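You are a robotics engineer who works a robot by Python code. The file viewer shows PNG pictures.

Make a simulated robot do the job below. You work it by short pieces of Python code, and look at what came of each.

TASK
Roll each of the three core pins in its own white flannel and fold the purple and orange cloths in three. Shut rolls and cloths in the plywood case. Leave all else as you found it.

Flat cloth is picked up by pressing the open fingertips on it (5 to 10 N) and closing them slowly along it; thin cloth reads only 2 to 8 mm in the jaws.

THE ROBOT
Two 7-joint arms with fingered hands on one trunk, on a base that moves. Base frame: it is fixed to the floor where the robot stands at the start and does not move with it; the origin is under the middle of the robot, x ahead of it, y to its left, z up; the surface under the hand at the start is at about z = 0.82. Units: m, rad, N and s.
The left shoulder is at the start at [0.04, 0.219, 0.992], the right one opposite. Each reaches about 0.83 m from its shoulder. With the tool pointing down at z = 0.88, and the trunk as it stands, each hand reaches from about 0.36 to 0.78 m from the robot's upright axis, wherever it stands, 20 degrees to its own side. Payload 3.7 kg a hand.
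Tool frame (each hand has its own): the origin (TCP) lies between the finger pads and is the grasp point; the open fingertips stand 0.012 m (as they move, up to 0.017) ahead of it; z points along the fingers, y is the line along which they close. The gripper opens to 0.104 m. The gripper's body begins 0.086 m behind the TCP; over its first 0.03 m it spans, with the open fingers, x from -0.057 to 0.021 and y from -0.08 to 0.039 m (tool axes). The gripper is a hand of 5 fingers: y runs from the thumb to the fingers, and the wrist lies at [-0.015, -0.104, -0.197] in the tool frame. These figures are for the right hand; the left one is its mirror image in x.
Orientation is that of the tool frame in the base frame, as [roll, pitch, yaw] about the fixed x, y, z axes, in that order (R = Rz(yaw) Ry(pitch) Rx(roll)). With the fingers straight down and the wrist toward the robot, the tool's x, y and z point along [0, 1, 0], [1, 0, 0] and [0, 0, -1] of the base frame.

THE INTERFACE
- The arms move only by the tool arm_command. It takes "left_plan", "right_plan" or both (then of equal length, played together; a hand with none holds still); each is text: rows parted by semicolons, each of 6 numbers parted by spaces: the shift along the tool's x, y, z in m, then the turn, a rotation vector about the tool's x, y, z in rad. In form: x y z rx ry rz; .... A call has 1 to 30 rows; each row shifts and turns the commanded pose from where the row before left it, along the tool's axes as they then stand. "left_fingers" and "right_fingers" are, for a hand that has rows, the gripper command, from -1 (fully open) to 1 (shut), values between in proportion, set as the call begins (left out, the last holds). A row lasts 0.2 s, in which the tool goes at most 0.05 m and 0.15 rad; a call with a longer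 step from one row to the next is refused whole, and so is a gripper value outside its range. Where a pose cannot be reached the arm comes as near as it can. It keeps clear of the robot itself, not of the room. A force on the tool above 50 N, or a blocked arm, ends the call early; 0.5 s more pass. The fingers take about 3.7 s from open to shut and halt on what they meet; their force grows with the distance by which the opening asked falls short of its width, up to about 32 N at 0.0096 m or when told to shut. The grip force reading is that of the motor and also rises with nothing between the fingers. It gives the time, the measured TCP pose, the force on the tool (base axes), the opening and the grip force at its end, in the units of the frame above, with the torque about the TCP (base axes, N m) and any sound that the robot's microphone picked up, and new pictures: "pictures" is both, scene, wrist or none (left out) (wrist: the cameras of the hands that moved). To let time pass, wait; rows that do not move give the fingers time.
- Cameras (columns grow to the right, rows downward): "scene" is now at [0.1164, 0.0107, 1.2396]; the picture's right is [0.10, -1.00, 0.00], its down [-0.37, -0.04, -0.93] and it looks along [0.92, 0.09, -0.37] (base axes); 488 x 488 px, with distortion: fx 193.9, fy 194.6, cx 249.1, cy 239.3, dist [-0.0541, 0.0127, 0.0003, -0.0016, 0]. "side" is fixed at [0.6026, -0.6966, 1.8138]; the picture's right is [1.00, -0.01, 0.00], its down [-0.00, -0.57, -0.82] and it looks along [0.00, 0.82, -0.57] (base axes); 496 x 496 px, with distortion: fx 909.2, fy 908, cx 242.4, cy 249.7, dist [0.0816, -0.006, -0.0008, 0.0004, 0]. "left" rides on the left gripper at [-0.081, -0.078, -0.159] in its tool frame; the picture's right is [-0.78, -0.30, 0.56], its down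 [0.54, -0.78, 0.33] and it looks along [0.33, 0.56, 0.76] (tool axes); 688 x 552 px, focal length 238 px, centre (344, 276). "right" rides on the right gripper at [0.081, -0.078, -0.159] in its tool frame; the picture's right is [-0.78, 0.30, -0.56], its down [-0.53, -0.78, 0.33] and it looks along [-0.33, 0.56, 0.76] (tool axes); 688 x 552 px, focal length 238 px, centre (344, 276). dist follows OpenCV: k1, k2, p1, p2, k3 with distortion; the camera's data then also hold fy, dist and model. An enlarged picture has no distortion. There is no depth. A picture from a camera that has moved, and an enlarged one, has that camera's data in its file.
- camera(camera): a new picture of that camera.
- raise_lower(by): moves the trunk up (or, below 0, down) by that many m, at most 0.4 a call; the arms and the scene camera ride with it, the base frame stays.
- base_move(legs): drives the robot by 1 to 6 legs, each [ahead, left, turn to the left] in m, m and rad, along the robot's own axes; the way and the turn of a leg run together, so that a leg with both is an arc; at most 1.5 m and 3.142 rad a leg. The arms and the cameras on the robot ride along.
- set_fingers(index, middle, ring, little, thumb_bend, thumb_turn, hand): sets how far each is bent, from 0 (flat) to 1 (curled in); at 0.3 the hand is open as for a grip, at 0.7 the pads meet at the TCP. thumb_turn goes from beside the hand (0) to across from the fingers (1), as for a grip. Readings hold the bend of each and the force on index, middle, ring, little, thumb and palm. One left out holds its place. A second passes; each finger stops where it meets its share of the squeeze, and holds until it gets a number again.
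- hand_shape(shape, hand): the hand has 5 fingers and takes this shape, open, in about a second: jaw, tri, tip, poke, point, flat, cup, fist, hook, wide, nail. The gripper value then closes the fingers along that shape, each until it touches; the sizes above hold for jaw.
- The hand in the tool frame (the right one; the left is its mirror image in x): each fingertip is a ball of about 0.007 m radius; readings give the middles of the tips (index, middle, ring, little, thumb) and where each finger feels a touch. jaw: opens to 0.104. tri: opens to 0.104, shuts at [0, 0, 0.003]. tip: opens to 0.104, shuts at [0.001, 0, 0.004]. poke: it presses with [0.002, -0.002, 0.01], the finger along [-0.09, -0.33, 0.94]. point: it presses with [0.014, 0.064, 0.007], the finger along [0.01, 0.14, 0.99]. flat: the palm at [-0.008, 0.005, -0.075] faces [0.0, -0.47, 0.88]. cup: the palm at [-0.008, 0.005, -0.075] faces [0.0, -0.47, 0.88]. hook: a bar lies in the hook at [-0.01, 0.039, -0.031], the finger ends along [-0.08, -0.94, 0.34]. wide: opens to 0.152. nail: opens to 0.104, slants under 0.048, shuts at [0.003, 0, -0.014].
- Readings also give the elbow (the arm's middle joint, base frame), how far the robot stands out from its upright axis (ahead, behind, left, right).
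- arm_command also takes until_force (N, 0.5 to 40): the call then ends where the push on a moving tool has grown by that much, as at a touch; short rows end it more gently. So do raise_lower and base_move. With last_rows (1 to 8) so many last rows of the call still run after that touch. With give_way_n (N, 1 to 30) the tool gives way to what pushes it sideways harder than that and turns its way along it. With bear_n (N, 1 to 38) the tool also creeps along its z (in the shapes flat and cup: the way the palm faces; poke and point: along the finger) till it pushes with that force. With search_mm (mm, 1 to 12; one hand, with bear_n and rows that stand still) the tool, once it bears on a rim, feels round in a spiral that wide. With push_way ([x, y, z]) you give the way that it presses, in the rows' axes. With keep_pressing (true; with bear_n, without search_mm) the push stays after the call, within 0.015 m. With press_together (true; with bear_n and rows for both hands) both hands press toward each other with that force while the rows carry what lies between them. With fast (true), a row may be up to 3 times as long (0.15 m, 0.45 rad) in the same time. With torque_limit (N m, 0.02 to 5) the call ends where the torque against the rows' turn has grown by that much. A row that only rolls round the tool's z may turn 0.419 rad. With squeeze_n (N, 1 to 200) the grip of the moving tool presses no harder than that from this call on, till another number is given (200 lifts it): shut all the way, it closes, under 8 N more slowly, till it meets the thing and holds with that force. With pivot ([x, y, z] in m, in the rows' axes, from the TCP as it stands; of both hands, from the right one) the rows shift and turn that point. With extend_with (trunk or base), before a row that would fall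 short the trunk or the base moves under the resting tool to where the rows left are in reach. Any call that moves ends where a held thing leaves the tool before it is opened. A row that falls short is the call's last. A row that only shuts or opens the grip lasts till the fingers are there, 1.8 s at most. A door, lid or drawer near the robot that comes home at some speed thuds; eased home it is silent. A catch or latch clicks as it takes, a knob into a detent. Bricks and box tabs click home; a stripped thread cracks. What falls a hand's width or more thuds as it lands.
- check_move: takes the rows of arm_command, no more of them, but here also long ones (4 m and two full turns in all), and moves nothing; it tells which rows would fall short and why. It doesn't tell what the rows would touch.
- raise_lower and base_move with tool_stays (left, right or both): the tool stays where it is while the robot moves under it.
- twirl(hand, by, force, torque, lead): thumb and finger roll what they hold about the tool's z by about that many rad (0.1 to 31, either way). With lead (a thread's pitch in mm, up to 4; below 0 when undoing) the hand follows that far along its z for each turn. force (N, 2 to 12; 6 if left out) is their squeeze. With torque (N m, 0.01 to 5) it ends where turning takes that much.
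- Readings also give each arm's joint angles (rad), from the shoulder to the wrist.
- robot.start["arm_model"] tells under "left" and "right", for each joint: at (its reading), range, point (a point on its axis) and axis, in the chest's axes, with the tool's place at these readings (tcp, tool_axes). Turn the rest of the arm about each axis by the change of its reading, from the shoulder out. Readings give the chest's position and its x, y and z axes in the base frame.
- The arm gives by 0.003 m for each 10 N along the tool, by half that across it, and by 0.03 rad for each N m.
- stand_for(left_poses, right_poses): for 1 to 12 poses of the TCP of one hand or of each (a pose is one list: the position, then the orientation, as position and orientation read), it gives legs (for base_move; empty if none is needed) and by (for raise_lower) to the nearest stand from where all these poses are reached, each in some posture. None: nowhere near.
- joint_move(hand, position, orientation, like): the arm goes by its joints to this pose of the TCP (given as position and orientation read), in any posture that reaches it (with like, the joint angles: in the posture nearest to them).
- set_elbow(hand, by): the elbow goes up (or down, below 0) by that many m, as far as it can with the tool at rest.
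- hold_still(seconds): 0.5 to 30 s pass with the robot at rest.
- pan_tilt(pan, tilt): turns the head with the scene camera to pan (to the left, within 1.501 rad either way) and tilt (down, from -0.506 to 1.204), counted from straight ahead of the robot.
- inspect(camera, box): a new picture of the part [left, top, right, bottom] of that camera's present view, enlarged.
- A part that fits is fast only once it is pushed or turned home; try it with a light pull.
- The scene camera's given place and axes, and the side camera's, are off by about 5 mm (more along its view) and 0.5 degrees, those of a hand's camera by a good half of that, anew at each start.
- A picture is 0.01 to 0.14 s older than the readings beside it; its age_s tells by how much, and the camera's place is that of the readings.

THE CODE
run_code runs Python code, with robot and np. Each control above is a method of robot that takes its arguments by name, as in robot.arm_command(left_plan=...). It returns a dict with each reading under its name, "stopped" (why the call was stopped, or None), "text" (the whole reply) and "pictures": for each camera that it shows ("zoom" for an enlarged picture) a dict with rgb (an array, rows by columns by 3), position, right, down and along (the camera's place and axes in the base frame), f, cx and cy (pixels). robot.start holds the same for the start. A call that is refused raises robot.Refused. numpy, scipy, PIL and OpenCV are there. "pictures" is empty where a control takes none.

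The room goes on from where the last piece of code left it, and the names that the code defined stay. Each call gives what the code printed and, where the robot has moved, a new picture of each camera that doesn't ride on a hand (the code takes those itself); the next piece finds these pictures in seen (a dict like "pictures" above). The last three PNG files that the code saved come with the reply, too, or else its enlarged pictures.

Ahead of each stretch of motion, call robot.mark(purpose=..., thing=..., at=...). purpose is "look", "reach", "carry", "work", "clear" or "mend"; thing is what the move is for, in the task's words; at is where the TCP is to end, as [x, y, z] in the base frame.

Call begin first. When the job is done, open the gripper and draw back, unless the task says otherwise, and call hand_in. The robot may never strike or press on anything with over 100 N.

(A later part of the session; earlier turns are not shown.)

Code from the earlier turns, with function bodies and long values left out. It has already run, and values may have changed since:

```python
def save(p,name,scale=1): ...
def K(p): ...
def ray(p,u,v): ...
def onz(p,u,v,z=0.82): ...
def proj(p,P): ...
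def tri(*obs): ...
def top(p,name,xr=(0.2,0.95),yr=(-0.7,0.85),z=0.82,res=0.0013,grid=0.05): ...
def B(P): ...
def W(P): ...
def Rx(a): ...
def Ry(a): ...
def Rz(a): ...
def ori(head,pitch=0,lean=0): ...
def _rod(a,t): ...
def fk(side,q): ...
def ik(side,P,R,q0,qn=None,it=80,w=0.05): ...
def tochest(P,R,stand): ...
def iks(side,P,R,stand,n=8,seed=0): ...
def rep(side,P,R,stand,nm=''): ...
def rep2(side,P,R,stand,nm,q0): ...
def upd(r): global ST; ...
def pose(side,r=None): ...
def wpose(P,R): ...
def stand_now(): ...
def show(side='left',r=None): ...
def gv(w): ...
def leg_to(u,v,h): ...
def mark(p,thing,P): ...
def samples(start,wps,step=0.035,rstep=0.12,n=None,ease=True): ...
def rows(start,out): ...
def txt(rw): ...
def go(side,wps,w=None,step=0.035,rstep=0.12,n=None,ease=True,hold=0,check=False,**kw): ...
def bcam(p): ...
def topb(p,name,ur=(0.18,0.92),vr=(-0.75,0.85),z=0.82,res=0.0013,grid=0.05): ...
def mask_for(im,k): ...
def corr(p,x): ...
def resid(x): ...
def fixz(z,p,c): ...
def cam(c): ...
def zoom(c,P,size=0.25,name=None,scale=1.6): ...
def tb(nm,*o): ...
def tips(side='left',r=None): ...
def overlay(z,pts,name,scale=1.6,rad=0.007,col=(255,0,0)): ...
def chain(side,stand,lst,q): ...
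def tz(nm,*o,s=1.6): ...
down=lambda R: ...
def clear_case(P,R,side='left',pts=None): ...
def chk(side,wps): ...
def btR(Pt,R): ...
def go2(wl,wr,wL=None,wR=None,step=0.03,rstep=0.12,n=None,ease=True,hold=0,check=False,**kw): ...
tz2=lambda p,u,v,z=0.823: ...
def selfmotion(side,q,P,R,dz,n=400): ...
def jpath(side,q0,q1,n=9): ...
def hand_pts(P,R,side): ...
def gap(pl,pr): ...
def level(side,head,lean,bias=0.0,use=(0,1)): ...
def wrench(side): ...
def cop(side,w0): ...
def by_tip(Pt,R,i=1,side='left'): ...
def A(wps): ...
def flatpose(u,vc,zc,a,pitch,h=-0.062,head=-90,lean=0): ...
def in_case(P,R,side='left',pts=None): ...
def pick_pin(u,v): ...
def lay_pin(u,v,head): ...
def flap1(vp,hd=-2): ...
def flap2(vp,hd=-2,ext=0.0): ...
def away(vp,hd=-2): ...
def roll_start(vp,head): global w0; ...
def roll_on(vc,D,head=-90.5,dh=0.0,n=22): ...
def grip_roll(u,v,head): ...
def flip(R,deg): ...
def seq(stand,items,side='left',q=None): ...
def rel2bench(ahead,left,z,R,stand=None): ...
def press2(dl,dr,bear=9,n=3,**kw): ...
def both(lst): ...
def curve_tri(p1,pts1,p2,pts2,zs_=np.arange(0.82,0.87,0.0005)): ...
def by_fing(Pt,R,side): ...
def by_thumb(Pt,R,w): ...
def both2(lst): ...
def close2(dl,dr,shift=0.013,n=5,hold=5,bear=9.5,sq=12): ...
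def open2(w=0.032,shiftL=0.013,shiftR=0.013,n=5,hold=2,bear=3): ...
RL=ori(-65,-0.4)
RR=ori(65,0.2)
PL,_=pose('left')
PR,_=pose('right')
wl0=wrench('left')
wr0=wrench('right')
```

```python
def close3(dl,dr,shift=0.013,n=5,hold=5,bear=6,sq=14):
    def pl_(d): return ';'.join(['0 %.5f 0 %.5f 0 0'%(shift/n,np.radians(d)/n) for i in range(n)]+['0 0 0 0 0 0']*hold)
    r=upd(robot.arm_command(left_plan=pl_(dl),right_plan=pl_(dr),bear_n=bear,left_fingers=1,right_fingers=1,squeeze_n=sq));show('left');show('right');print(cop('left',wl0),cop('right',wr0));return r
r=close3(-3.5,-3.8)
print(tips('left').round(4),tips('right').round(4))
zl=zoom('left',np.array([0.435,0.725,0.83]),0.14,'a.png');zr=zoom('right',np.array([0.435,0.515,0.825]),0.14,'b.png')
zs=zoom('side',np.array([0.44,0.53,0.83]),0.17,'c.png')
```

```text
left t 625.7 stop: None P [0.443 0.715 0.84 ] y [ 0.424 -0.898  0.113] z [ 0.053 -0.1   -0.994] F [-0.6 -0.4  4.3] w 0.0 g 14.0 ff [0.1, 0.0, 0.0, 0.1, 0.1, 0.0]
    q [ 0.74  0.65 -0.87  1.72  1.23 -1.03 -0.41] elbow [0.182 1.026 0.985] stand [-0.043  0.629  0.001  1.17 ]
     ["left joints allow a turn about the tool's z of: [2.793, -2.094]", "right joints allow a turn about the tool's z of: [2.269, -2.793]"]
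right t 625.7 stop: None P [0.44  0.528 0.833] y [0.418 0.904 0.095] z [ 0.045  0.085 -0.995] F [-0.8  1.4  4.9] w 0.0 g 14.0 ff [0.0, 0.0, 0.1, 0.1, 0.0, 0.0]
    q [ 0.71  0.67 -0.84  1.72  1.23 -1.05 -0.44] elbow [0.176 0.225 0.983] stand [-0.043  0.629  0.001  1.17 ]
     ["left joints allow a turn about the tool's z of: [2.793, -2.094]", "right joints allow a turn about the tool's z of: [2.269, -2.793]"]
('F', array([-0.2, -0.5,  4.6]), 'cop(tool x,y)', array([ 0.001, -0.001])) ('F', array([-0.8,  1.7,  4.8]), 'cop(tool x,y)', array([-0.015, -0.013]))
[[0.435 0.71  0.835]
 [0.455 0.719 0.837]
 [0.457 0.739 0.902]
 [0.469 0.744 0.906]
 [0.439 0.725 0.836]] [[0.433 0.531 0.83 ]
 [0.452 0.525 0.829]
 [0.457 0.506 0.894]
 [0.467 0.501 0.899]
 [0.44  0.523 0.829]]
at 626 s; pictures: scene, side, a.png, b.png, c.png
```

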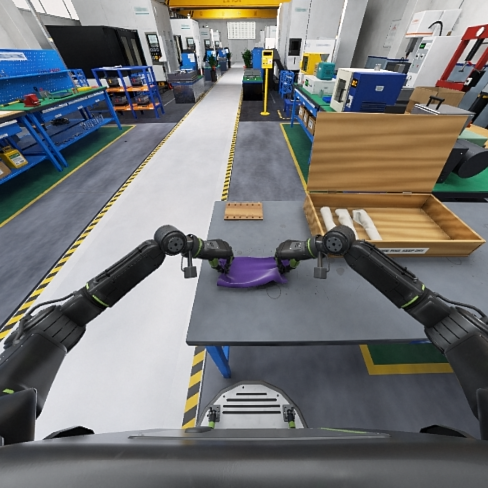

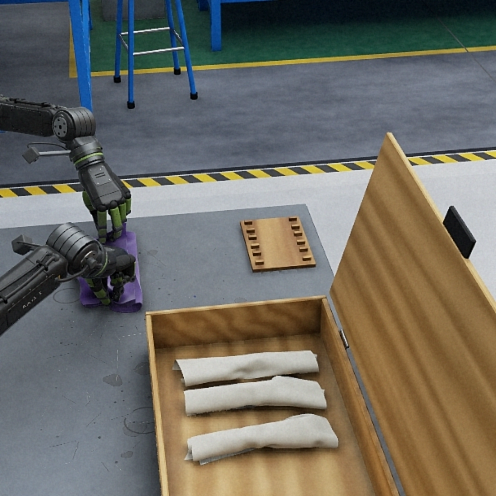

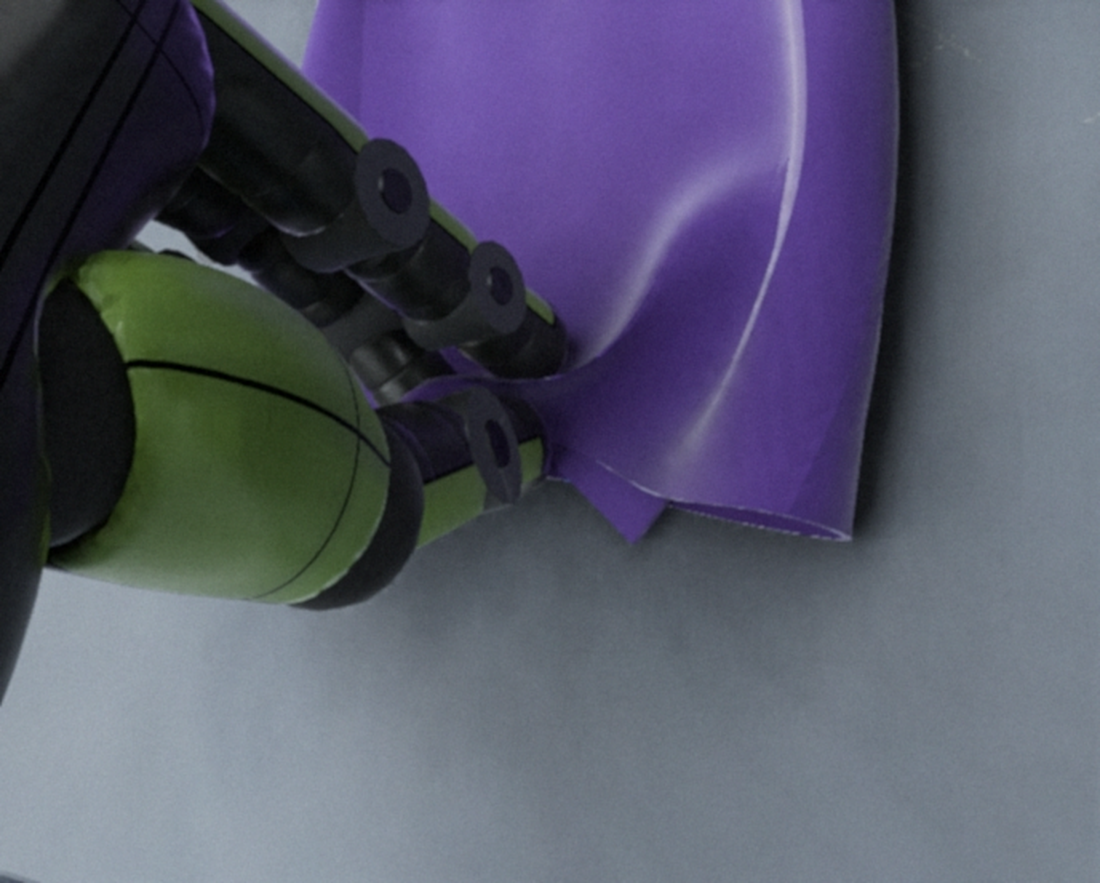

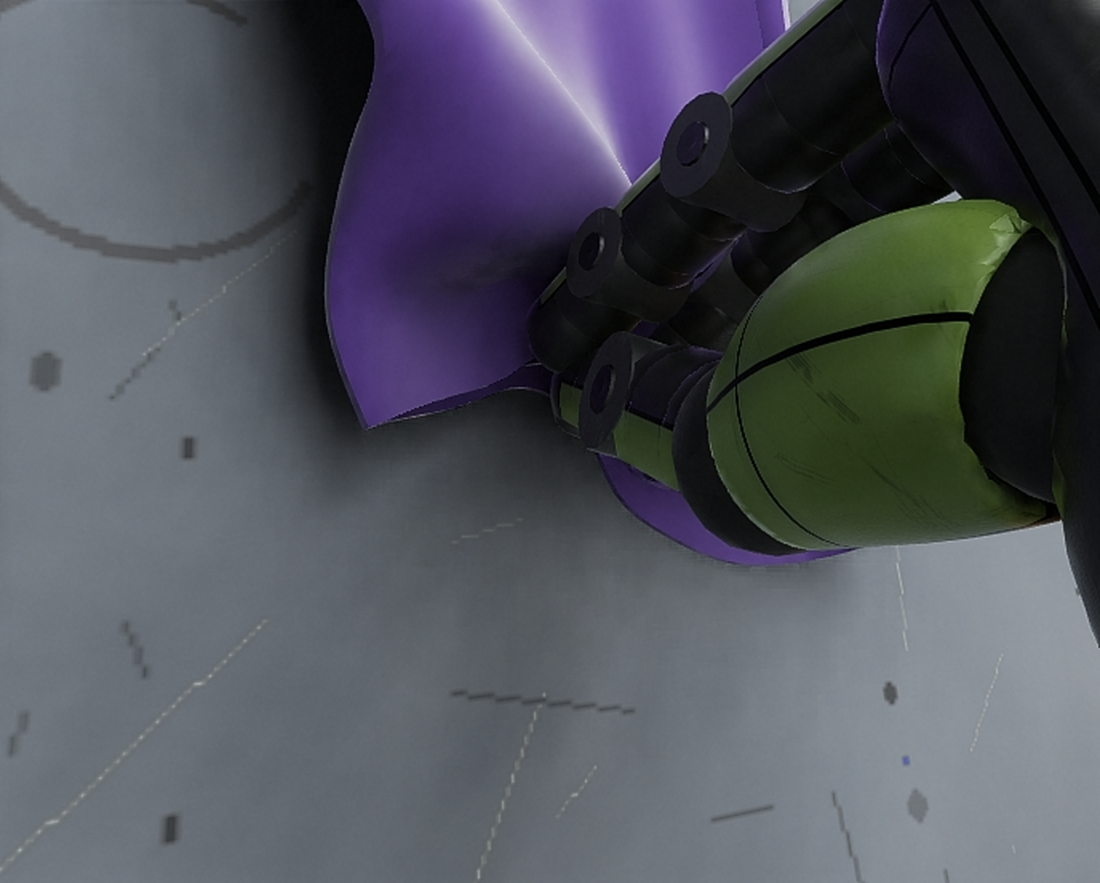

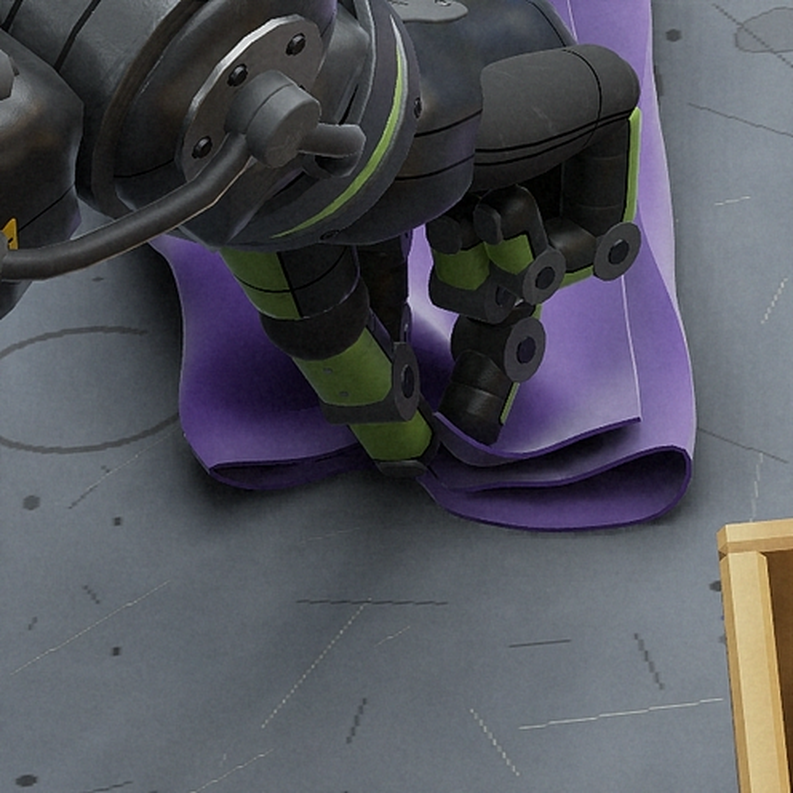

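```python
PL0,RL0=pose('left');PR0,RR0=pose('right')
mark('carry','folded purple cloth',PL0+[0,0,0.025])
r=go2([(PL0+[0,0.002,0.025],RL0)],[(PR0+[0,-0.002,0.025],RR0)],n=4,ease=False)
print(tips('left').round(4),tips('right').round(4))
zl=zoom('left',np.array([0.435,0.725,0.84]),0.16,'a.png');zc=zoom('scene',np.array([0.43,0.63,0.824]),0.32,'b.png')
zs=zoom('side',np.array([0.44,0.53,0.84]),0.17,'c.png')
```

```text
left t 627.1 stop: None P [0.443 0.717 0.862] y [ 0.425 -0.898  0.111] z [ 0.05  -0.099 -0.994] F [-0.4 -3.2  0.1] w 0.0 g 14.0 ff [0.0, 0.0, 0.1, 0.0, 0.0, 0.0]
    q [ 0.77  0.66 -0.86  1.75  1.24 -1.08 -0.37] elbow [0.186 1.03  0.993] stand [-0.043  0.628  0.001  1.17 ]
     ["left joints allow a turn about the tool's z of: [2.793, -1.745]", "right joints allow a turn about the tool's z of: [2.094, -2.793]"]
right t 627.1 stop: None P [0.44  0.526 0.856] y [0.418 0.904 0.092] z [ 0.042  0.083 -0.996] F [-0.3  3.4  0.1] w 0.0 g 14.0 ff [0.1, 0.0, 0.0, 0.0, 0.1, 0.1]
    q [ 0.74  0.68 -0.83  1.75  1.25 -1.1  -0.41] elbow [0.18  0.22  0.991] stand [-0.043  0.628  0.001  1.17 ]
     ["left joints allow a turn about the tool's z of: [2.793, -1.745]", "right joints allow a turn about the tool's z of: [2.094, -2.793]"]
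[[0.435 0.712 0.858]
 [0.456 0.719 0.858]
 [0.461 0.739 0.927]
 [0.471 0.745 0.933]
 [0.44  0.727 0.858]] [[0.433 0.529 0.852]
 [0.454 0.523 0.852]
 [0.457 0.504 0.921]
 [0.468 0.5   0.926]
 [0.439 0.522 0.852]]
at 627 s; pictures: scene, side, a.png, b.png, c.png
```

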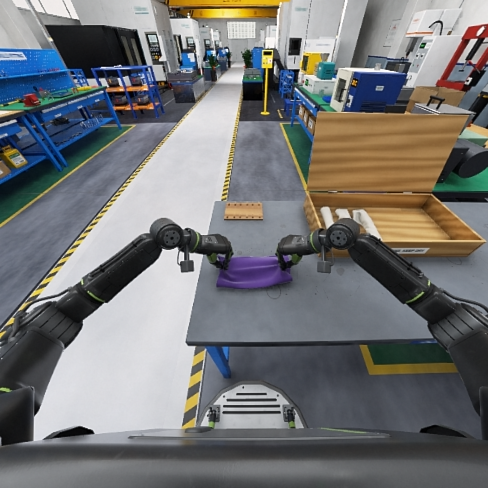

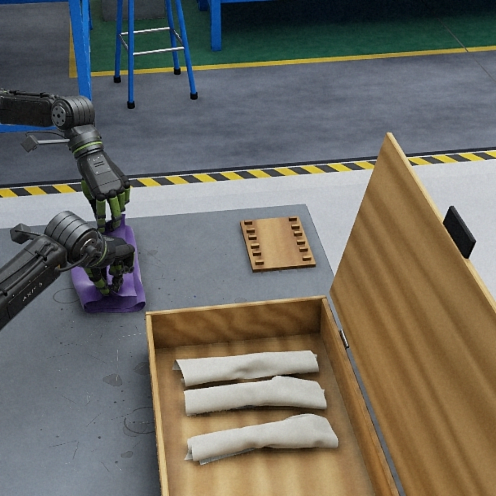

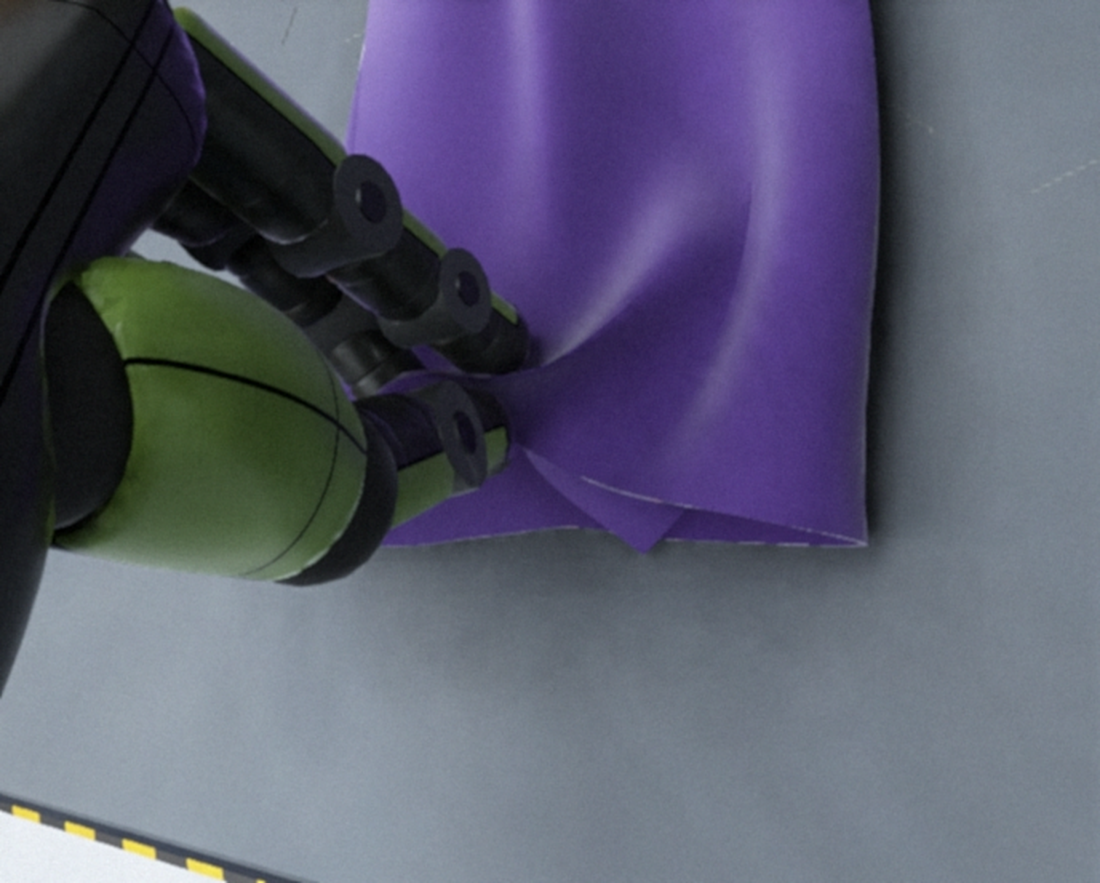

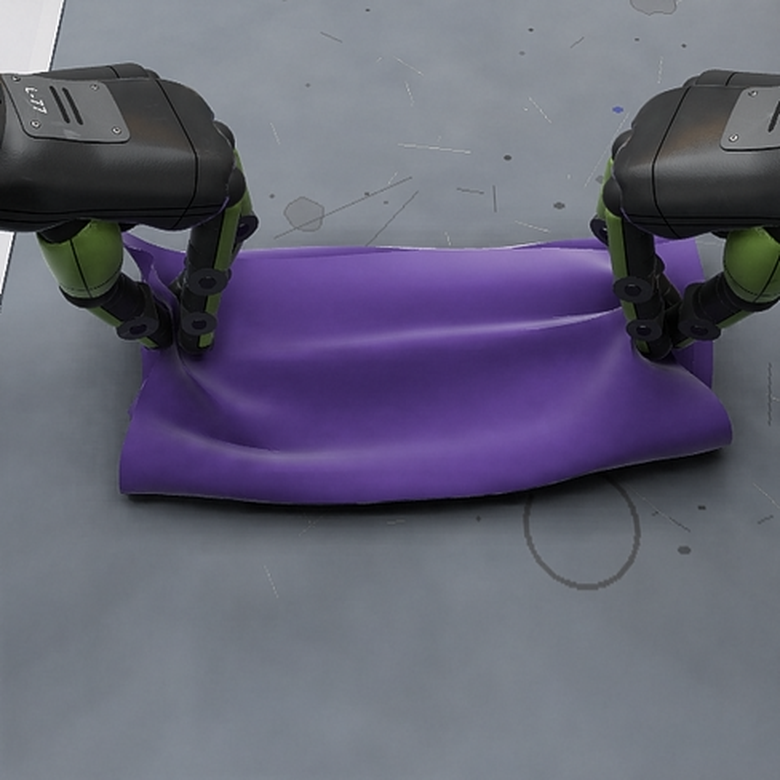

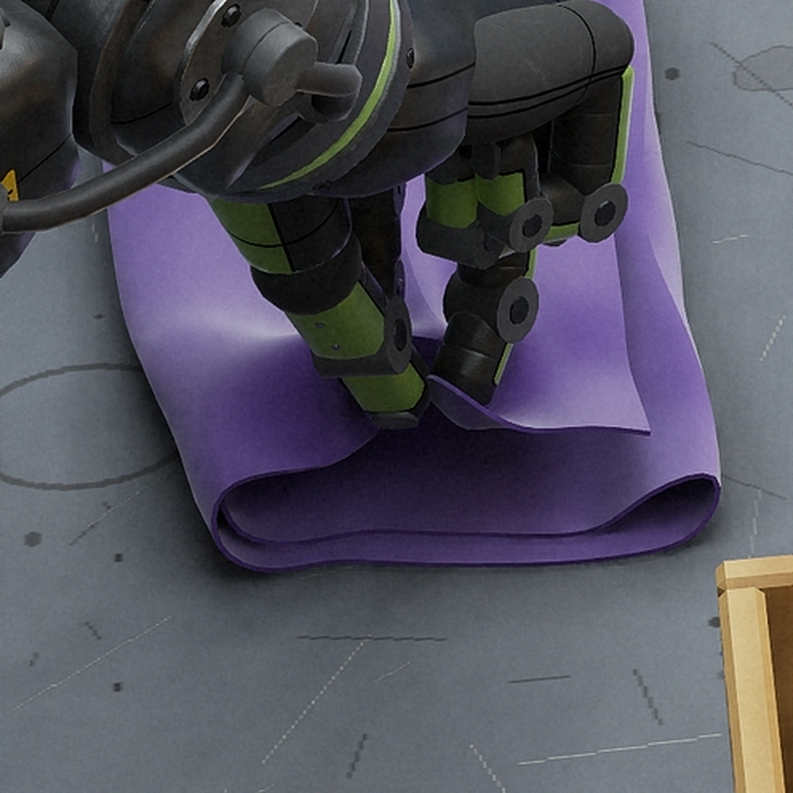

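```python
mark('mend','folded purple cloth',PL0)
RL=ori(-65,-1.0);RR=ori(65,-0.5)
r=go2([(PL0+[-0.001,0.001,0.002],RL)],[(PR0+[-0.001,-0.001,0.003],RR)],n=4,ease=False)
r=open2(w=0.032,shiftL=0.013,shiftR=0.012,n=5,hold=2,bear=2)
PL,_=pose('left');PR,_=pose('right')
r=go2([(PL+[0,0.002,0.015],RL),(np.array([0.465,0.72,0.885]),ori(-40,0))],[(PR+[0,-0.002,0.015],RR),(np.array([0.465,0.525,0.88]),ori(40,0))],step=0.02)
zc=zoom('scene',np.array([0.43,0.63,0.824]),0.32,'a.png')
zs=zoom('side',np.array([0.44,0.58,0.83]),0.22,'b.png')
pr=cam('right');topb(pr,'c.png',(0.32,0.56),(0.45,0.80),0.824,0.0004,0.02)
```

```text
left t 628.5 stop: None P [0.442 0.716 0.842] y [ 0.42  -0.908  0.02 ] z [ 0.006 -0.019 -1.   ] F [-0.3 -2.5  0. ] w 0.0 g 14.0 ff [0.1, 0.0, 0.0, 0.0, 0.0, 0.0]
    q [ 0.8   0.62 -0.91  1.7   1.2  -1.14 -0.35] elbow [0.196 1.019 0.993] stand [-0.043  0.628  0.001  1.17 ]
     ["left joints allow a turn about the tool's z of: [2.618, -1.745]", "right joints allow a turn about the tool's z of: [1.92, -2.793]"]
right t 628.5 stop: None P [0.439 0.527 0.836] y [0.42  0.907 0.014] z [ 0.009  0.011 -1.   ] F [-0.4  2.9  0.4] w 0.0 g 14.0 ff [0.0, 0.0, 0.0, 0.0, 0.1, 0.0]
    q [ 0.76  0.65 -0.87  1.72  1.2  -1.14 -0.38] elbow [0.188 0.23  0.989] stand [-0.043  0.628  0.001  1.17 ]
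     ["left joints allow a turn about the tool's z of: [2.618, -1.745]", "right joints allow a turn about the tool's z of: [1.92, -2.793]"]
left t 630.4 stop: None P [0.436 0.729 0.839] y [ 0.421 -0.907  0.018] z [ 0.006 -0.017 -1.   ] F [-0.4  0.2  0.5] w 0.0336 g 0.1 ff [0.0, 0.0, 0.0, 0.0, 0.0, 0.0]
    q [ 0.78  0.66 -0.9   1.72  1.21 -1.13 -0.37] elbow [0.188 1.029 0.993] stand [-0.043  0.628  0.001  1.17 ]
     ["left joints allow a turn about the tool's z of: [2.793, -2.094]", "right joints allow a turn about the tool's z of: [1.92, -2.793]"]
right t 630.4 stop: None P [0.433 0.516 0.835] y [0.421 0.907 0.014] z [ 0.009  0.011 -1.   ] F [ 0.1 -0.1  0.5] w 0.0307 g 0.1 ff [0.0, 0.0, 0.0, 0.0, 0.0, 0.0]
    q [ 0.74  0.68 -0.86  1.74  1.21 -1.13 -0.39] elbow [0.18  0.221 0.99 ] stand [-0.043  0.628  0.001  1.17 ]
     ["left joints allow a turn about the tool's z of: [2.793, -2.094]", "right joints allow a turn about the tool's z of: [1.92, -2.793]"]
left t 632.1 stop: None P [0.465 0.72  0.885] y [ 0.768 -0.64   0.004] z [ 0.003 -0.002 -1.   ] F [-0.5  0.3 -0.1] w 0.0331 g 0.0 ff [0.0, 0.0, 0.0, 0.0, 0.0, 0.0]
    q [ 0.84  0.59 -0.87  1.82  0.88 -1.26  0.22] elbow [0.207 1.011 0.998] stand [-0.043  0.628  0.001  1.17 ]
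     ["left joints allow a turn about the tool's z of: [2.967, -2.793]", "right joints allow a turn about the tool's z of: [2.793, -2.967]"]
right t 632.1 stop: None P [0.466 0.525 0.88 ] y [0.769 0.639 0.   ] z [ 0.  0. -1.] F [-0.1 -0.1  0.3] w 0.0307 g 0.0 ff [0.1, 0.0, 0.0, 0.0, 0.1, 0.1]
    q [ 0.81  0.61 -0.84  1.82  0.89 -1.26  0.19] elbow [0.202 0.24  0.995] stand [-0.043  0.628  0.001  1.17 ]
     ["left joints allow a turn about the tool's z of: [2.967, -2.793]", "right joints allow a turn about the tool's z of: [2.793, -2.967]"]
at 632 s; pictures: scene, side, a.png, b.png, c.png
```

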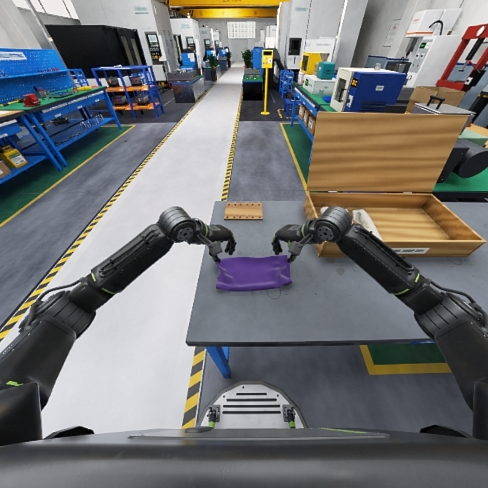

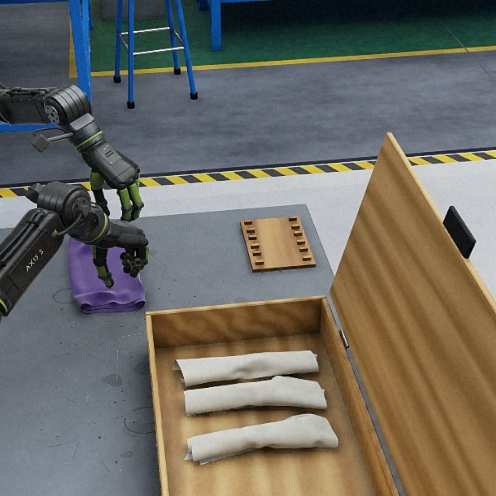

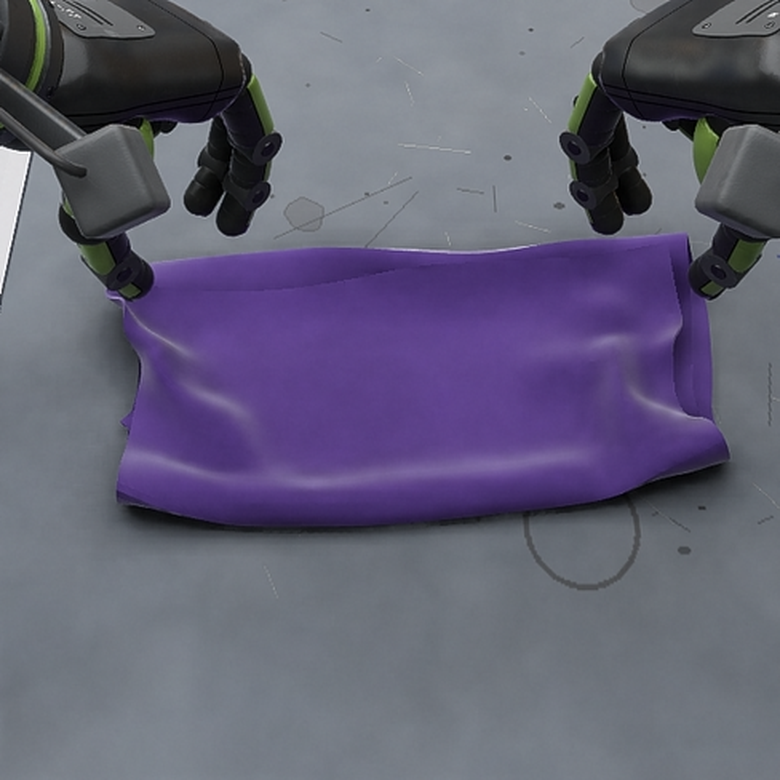

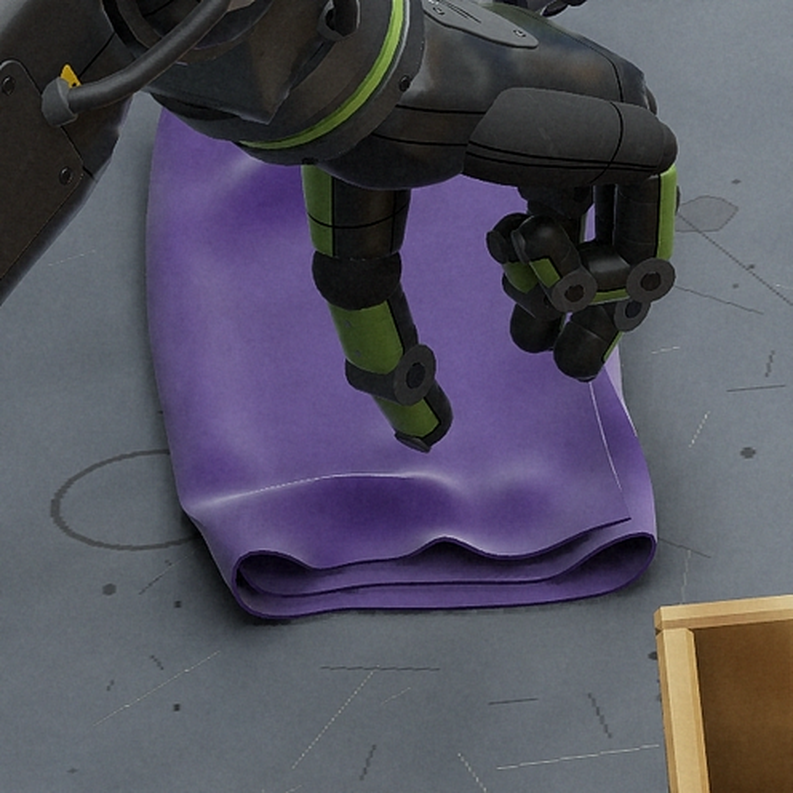

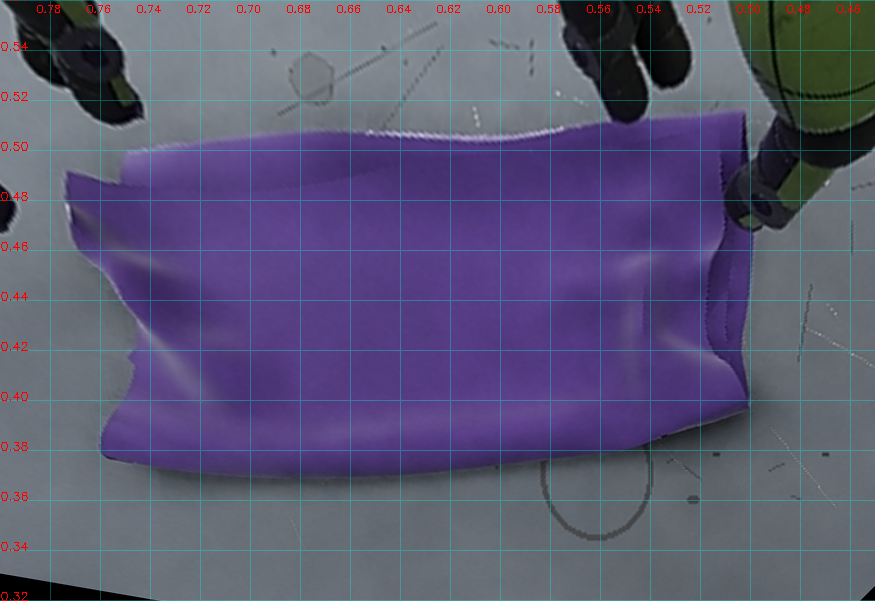

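```python
pl=cam('left');topb(pl,'c.png',(0.32,0.56),(0.45,0.80),0.834,0.0004,0.02)
RL=ori(-18,1.2);RR=ori(18,1.9)
PL=np.array([0.488,0.716,0.848]);PR=np.array([0.494,0.540,0.843])
print(gap((PL,RL),(PR,RR)))
wl=[(PL+[0,0,0.016],RL),(PL,RL)];wr=[(PR+[0,0,0.016],RR),(PR,RR)]
mark('mend','folded purple cloth, far crease',PL-[0,0,0.01])
r=go2(wl,wr,wL=0.042,wR=0.042,step=0.018)
print(tips('left').round(4),tips('right').round(4))
zl=zoom('left',np.array([0.49,0.71,0.835]),0.14,'a.png');zs=zoom('side',np.array([0.48,0.54,0.835]),0.14,'b.png')
```

```text
(0.019, 30, 30)
left t 633.8 stop: None P [0.488 0.716 0.848] y [ 0.948 -0.317 -0.025] z [-0.022  0.012 -1.   ] F [-0.2  0.1 -0.1] w 0.0421 g 0.0 ff [0.0, 0.0, 0.1, 0.0, 0.0, 0.0]
    q [ 0.79  0.47 -0.9   1.74  0.56 -1.35  0.59] elbow [0.212 0.978 0.977] stand [-0.043  0.628  0.001  1.17 ]
     ["left joints allow a turn about the tool's z of: [2.269, -1.222]", "right joints allow a turn about the tool's z of: [1.222, -2.094]"]
right t 633.8 stop: None P [0.493 0.54  0.842] y [ 0.95   0.31  -0.039] z [-0.037 -0.012 -0.999] F [-0.1 -0.4  0. ] w 0.0391 g 0.0 ff [0.0, 0.1, 0.1, 0.0, 0.1, 0.0]
    q [ 0.78  0.46 -0.88  1.7   0.56 -1.34  0.56] elbow [0.213 0.283 0.973] stand [-0.043  0.628  0.001  1.17 ]
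     ["left joints allow a turn about the tool's z of: [2.269, -1.222]", "right joints allow a turn about the tool's z of: [1.222, -2.094]"]
[[0.511 0.699 0.844]
 [0.516 0.714 0.844]
 [0.49  0.742 0.905]
 [0.493 0.752 0.911]
 [0.46  0.725 0.846]] [[0.517 0.557 0.837]
 [0.522 0.541 0.836]
 [0.496 0.514 0.899]
 [0.499 0.504 0.904]
 [0.466 0.531 0.84 ]]
at 634 s; pictures: scene, side, c.png, a.png, b.png
```

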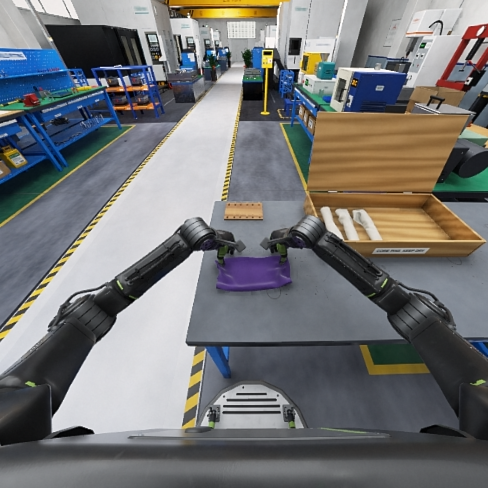

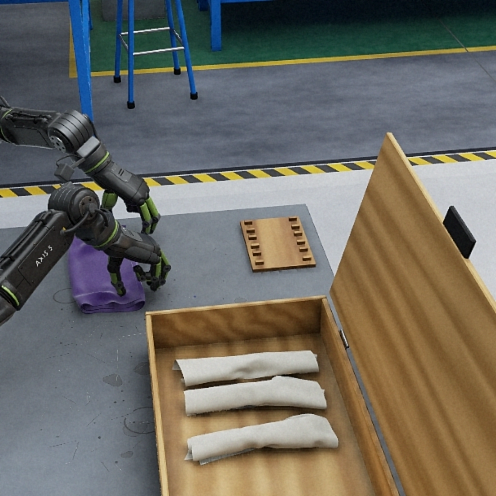

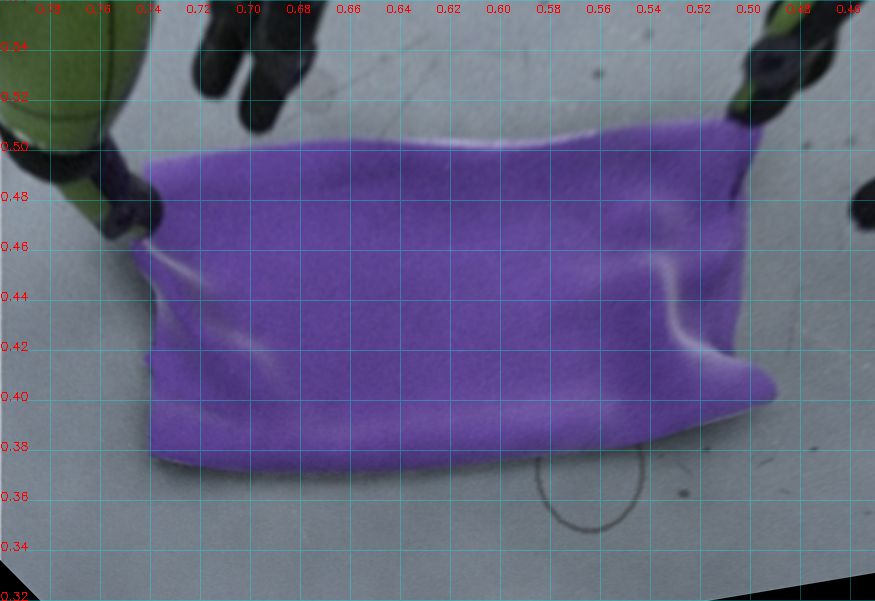

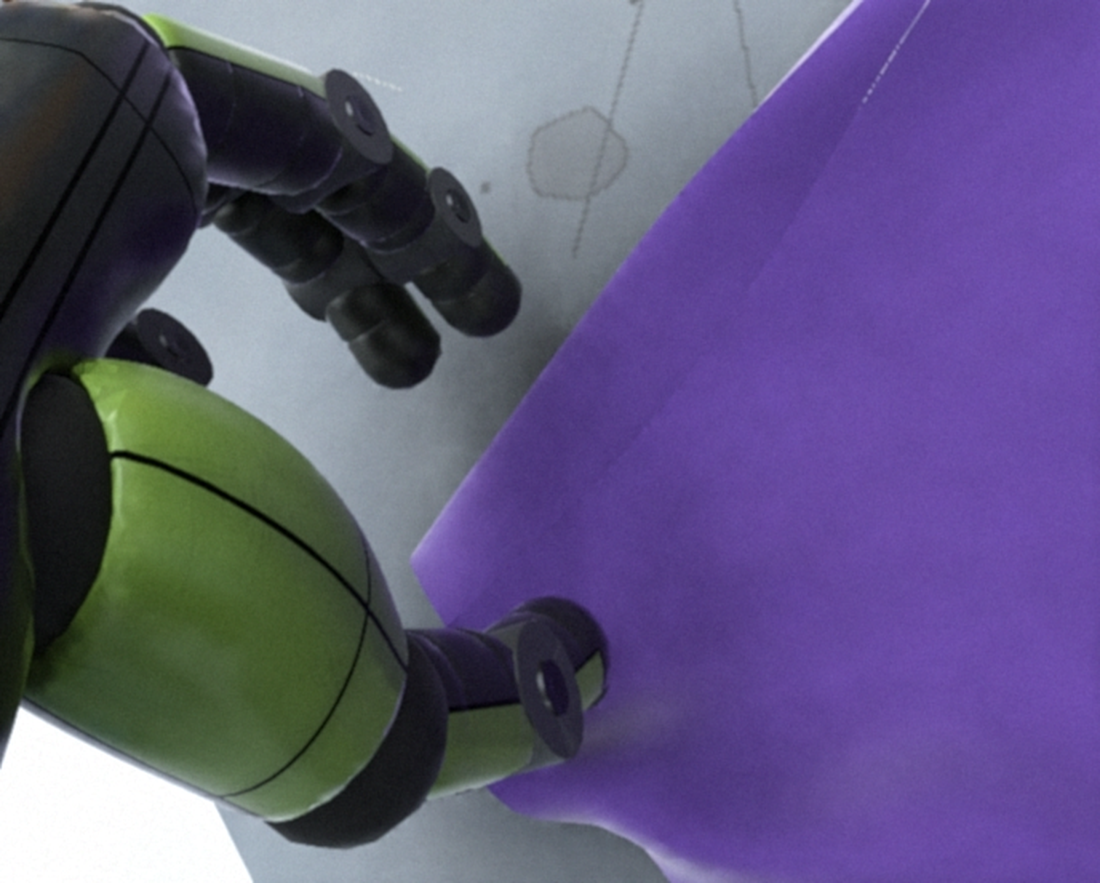

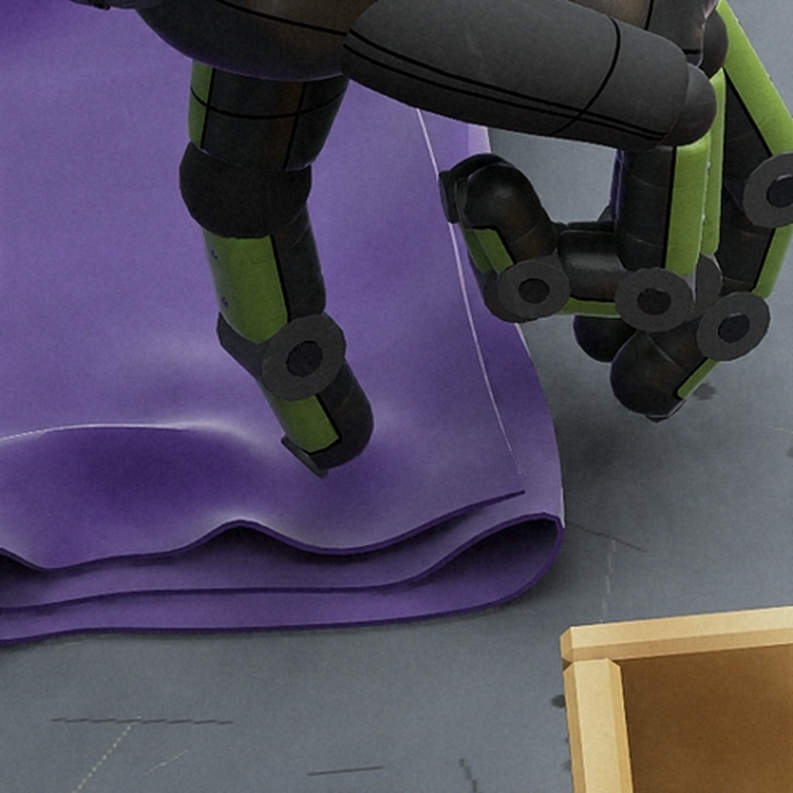

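```python
wl0=wrench('left');wr0=wrench('right')
PL,_=pose('left');PR,_=pose('right')
r=go2([(PL+[-0.001,-0.002,-0.014],RL)],[(PR+[0.001,0,-0.014],RR)],n=4,ease=False,until_force=2.5)
r=press2(0,0,bear=6,n=4)
print(tips('left').round(4),tips('right').round(4))
zl=zoom('left',np.array([0.49,0.71,0.835]),0.14,'a.png');zs=zoom('side',np.array([0.48,0.54,0.835]),0.14,'b.png')
```

```text
left t 635.3 stop: stopped in row 4 (right hand): the force on the tool changed by as much as was asked; the commanded pose now lies on the row's line, as far along as the tool got P [0.487 0.714 0.838] y [ 0.951 -0.309 -0.025] z [-0.024  0.005 -1.   ] F [-0.1  0.2  1.4] w 0.0426 g 0.0 ff [0.0, 0.0, 0.0, 0.0, 0.0, 0.0]
    q [ 0.78  0.47 -0.91  1.72  0.55 -1.32  0.6 ] elbow [0.208 0.976 0.972] stand [-0.043  0.628  0.001  1.17 ]
     ["left joints allow a turn about the tool's z of: [2.269, -1.222]", "right joints allow a turn about the tool's z of: [1.571, -2.094]", "stopped in row 4 (right hand): the force on the tool changed by as much as was asked; the commanded pose now lies on the row's line, as far along as the tool got"]
right t 635.3 stop: stopped in row 4 (right hand): the force on the tool changed by as much as was asked; the commanded pose now lies on the row's line, as far along as the tool got P [0.494 0.54  0.832] y [ 0.949  0.314 -0.039] z [-0.037 -0.01  -0.999] F [-0.  -0.3  1.4] w 0.0411 g 0.1 ff [0.1, 0.0, 0.0, 0.0, 0.1, 0.0]
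    q [ 0.77  0.45 -0.89  1.68  0.55 -1.32  0.56] elbow [0.211 0.285 0.97 ] stand [-0.043  0.628  0.001  1.17 ]
     ["left joints allow a turn about the tool's z of: [2.269, -1.222]", "right joints allow a turn about the tool's z of: [1.571, -2.094]", "stopped in row 4 (right hand): the force on the tool changed by as much as was asked; the commanded pose now lies on the row's line, as far along as the tool got"]
left t 636.4 stop: None P [0.487 0.714 0.838] y [ 0.951 -0.309 -0.019] z [-0.018  0.004 -1.   ] F [-0.6  0.7  5.1] w 0.0432 g 0.1 ff [0.0, 0.0, 0.0, 0.1, 0.0, 0.0]
    q [ 0.77  0.47 -0.91  1.72  0.54 -1.32  0.6 ] elbow [0.208 0.976 0.971] stand [-0.043  0.628  0.001  1.17 ]
     ["left joints allow a turn about the tool's z of: [2.269, -1.222]", "right joints allow a turn about the tool's z of: [1.571, -2.094]"]
right t 636.4 stop: None P [0.494 0.539 0.832] y [ 0.949  0.313 -0.037] z [-0.035 -0.01  -0.999] F [-0.3 -0.3  5.8] w 0.0413 g 0.0 ff [0.7, 0.4, 0.0, 0.0, 0.0, 0.0]
    q [ 0.77  0.45 -0.89  1.68  0.55 -1.31  0.56] elbow [0.211 0.285 0.97 ] stand [-0.043  0.628  0.001  1.17 ]
     ["left joints allow a turn about the tool's z of: [2.269, -1.222]", "right joints allow a turn about the tool's z of: [1.571, -2.094]"]
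('F', array([-0.4,  0.6,  5.2]), 'cop(tool x,y)', array([ 0.002, -0.025])) ('F', array([-0.3,  0.1,  5.8]), 'cop(tool x,y)', array([-0.002, -0.023]))
[[0.511 0.697 0.833]
 [0.516 0.712 0.833]
 [0.489 0.74  0.894]
 [0.492 0.751 0.9  ]
 [0.459 0.723 0.835]] [[0.518 0.556 0.827]
 [0.523 0.541 0.827]
 [0.497 0.514 0.888]
 [0.499 0.504 0.893]
 [0.467 0.531 0.83 ]]
at 636 s; pictures: scene, side, a.png, b.png
```

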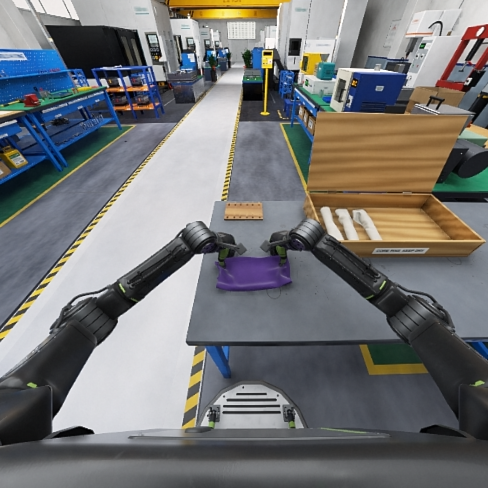

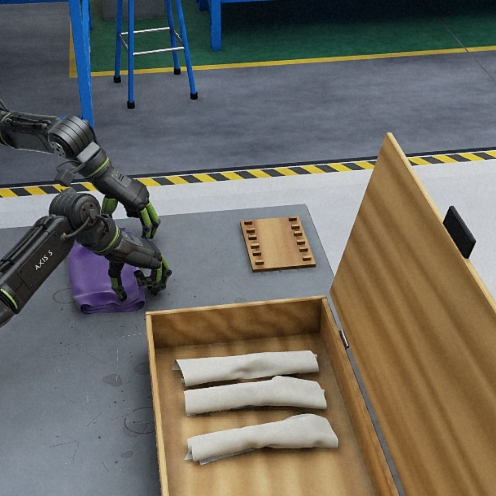

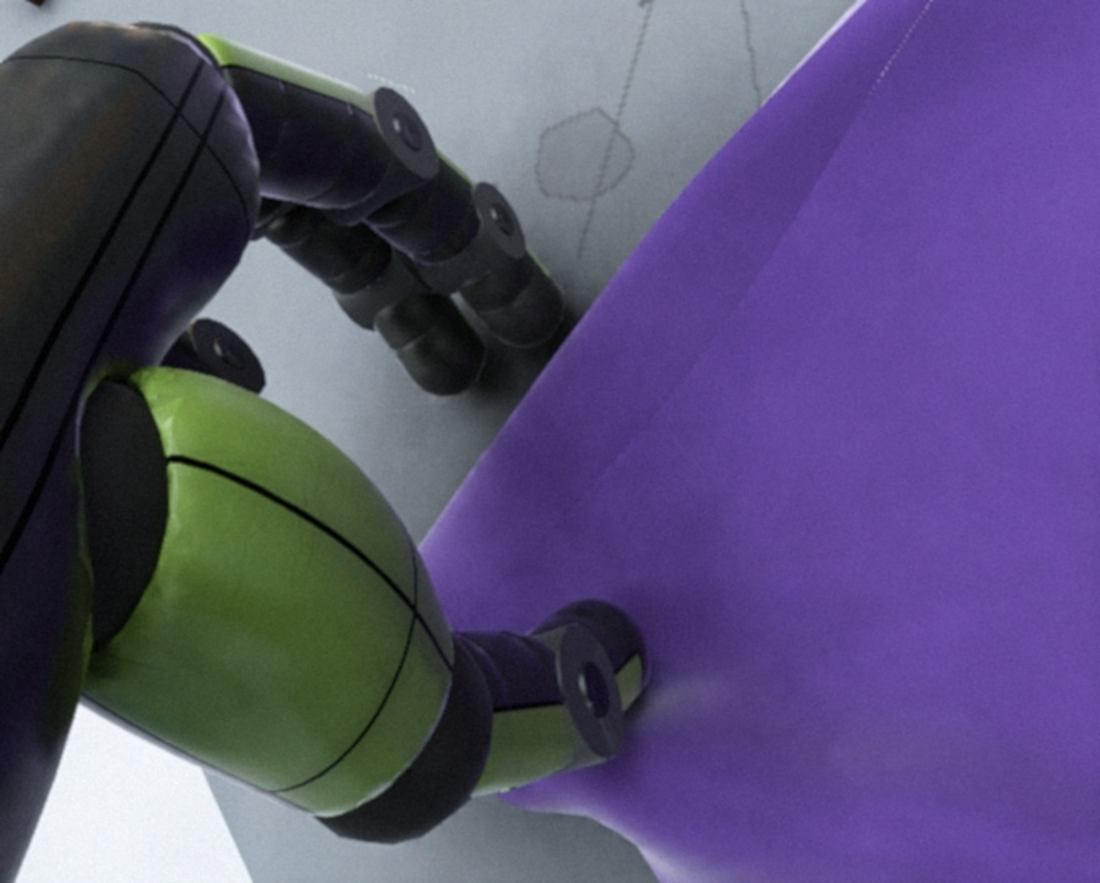

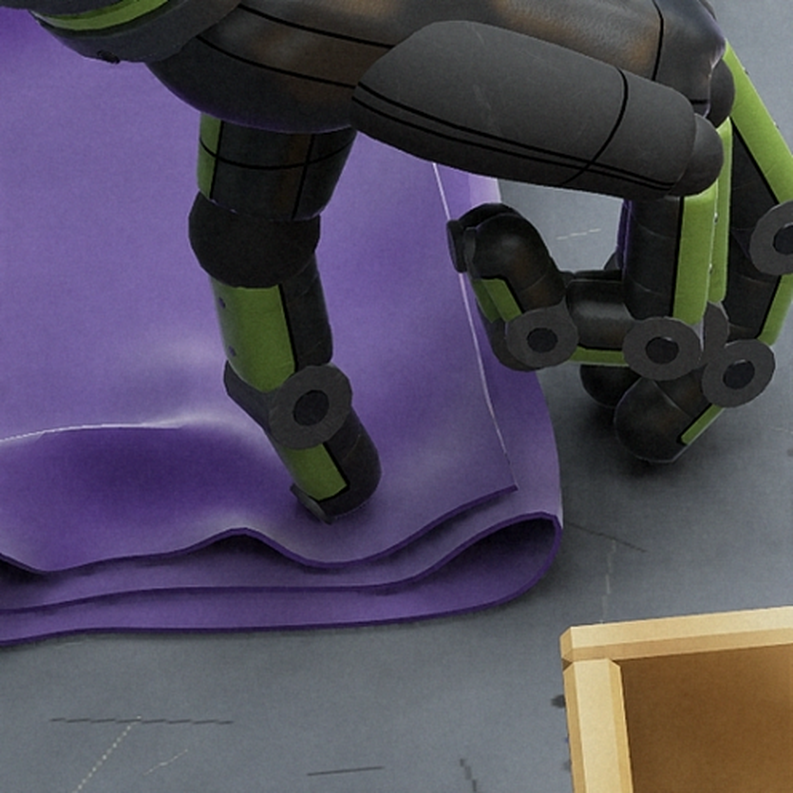

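```python
r=close3(1.2,0.6,shift=-0.018,n=7,hold=5,bear=6,sq=14)
print(tips('left').round(4),tips('right').round(4))
zl=zoom('left',np.array([0.47,0.71,0.84]),0.14,'a.png');zs=zoom('side',np.array([0.46,0.54,0.84]),0.15,'b.png')
zc=zoom('scene',np.array([0.43,0.63,0.824]),0.32,'c.png')
```

```text
left t 639.3 stop: None P [0.47  0.719 0.837] y [ 0.95  -0.309 -0.041] z [-0.039  0.011 -0.999] F [ 0.5 -0.9  5.9] w 0.0 g 14.3 ff [0.1, 0.0, 0.0, 0.0, 0.0, 0.0]
    q [ 0.75  0.49 -0.9   1.78  0.55 -1.35  0.61] elbow [0.201 0.984 0.969] stand [-0.043  0.628  0.001  1.17 ]
     ["left joints allow a turn about the tool's z of: [2.443, -1.047]", "right joints allow a turn about the tool's z of: [1.222, -2.269]"]
right t 639.3 stop: None P [0.477 0.534 0.833] y [ 0.949  0.312 -0.046] z [-0.043 -0.016 -0.999] F [0.8 0.5 5.4] w 0.0 g 13.7 ff [0.1, 0.0, 0.0, 0.0, 0.0, 0.0]
    q [ 0.74  0.48 -0.88  1.75  0.55 -1.35  0.58] elbow [0.202 0.276 0.967] stand [-0.043  0.628  0.001  1.17 ]
     ["left joints allow a turn about the tool's z of: [2.443, -1.047]", "right joints allow a turn about the tool's z of: [1.222, -2.269]"]
('F', array([ 0.7, -1. ,  6. ]), 'cop(tool x,y)', array([ 0.011, -0.017])) ('F', array([0.8, 0.9, 5.4]), 'cop(tool x,y)', array([ 0.008, -0.021]))
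[[0.464 0.71  0.835]
 [0.472 0.727 0.833]
 [0.472 0.743 0.9  ]
 [0.476 0.755 0.906]
 [0.454 0.724 0.835]] [[0.476 0.545 0.829]
 [0.482 0.522 0.83 ]
 [0.481 0.51  0.897]
 [0.485 0.5   0.903]
 [0.466 0.53  0.829]]
at 639 s; pictures: scene, side, a.png, b.png, c.png
```

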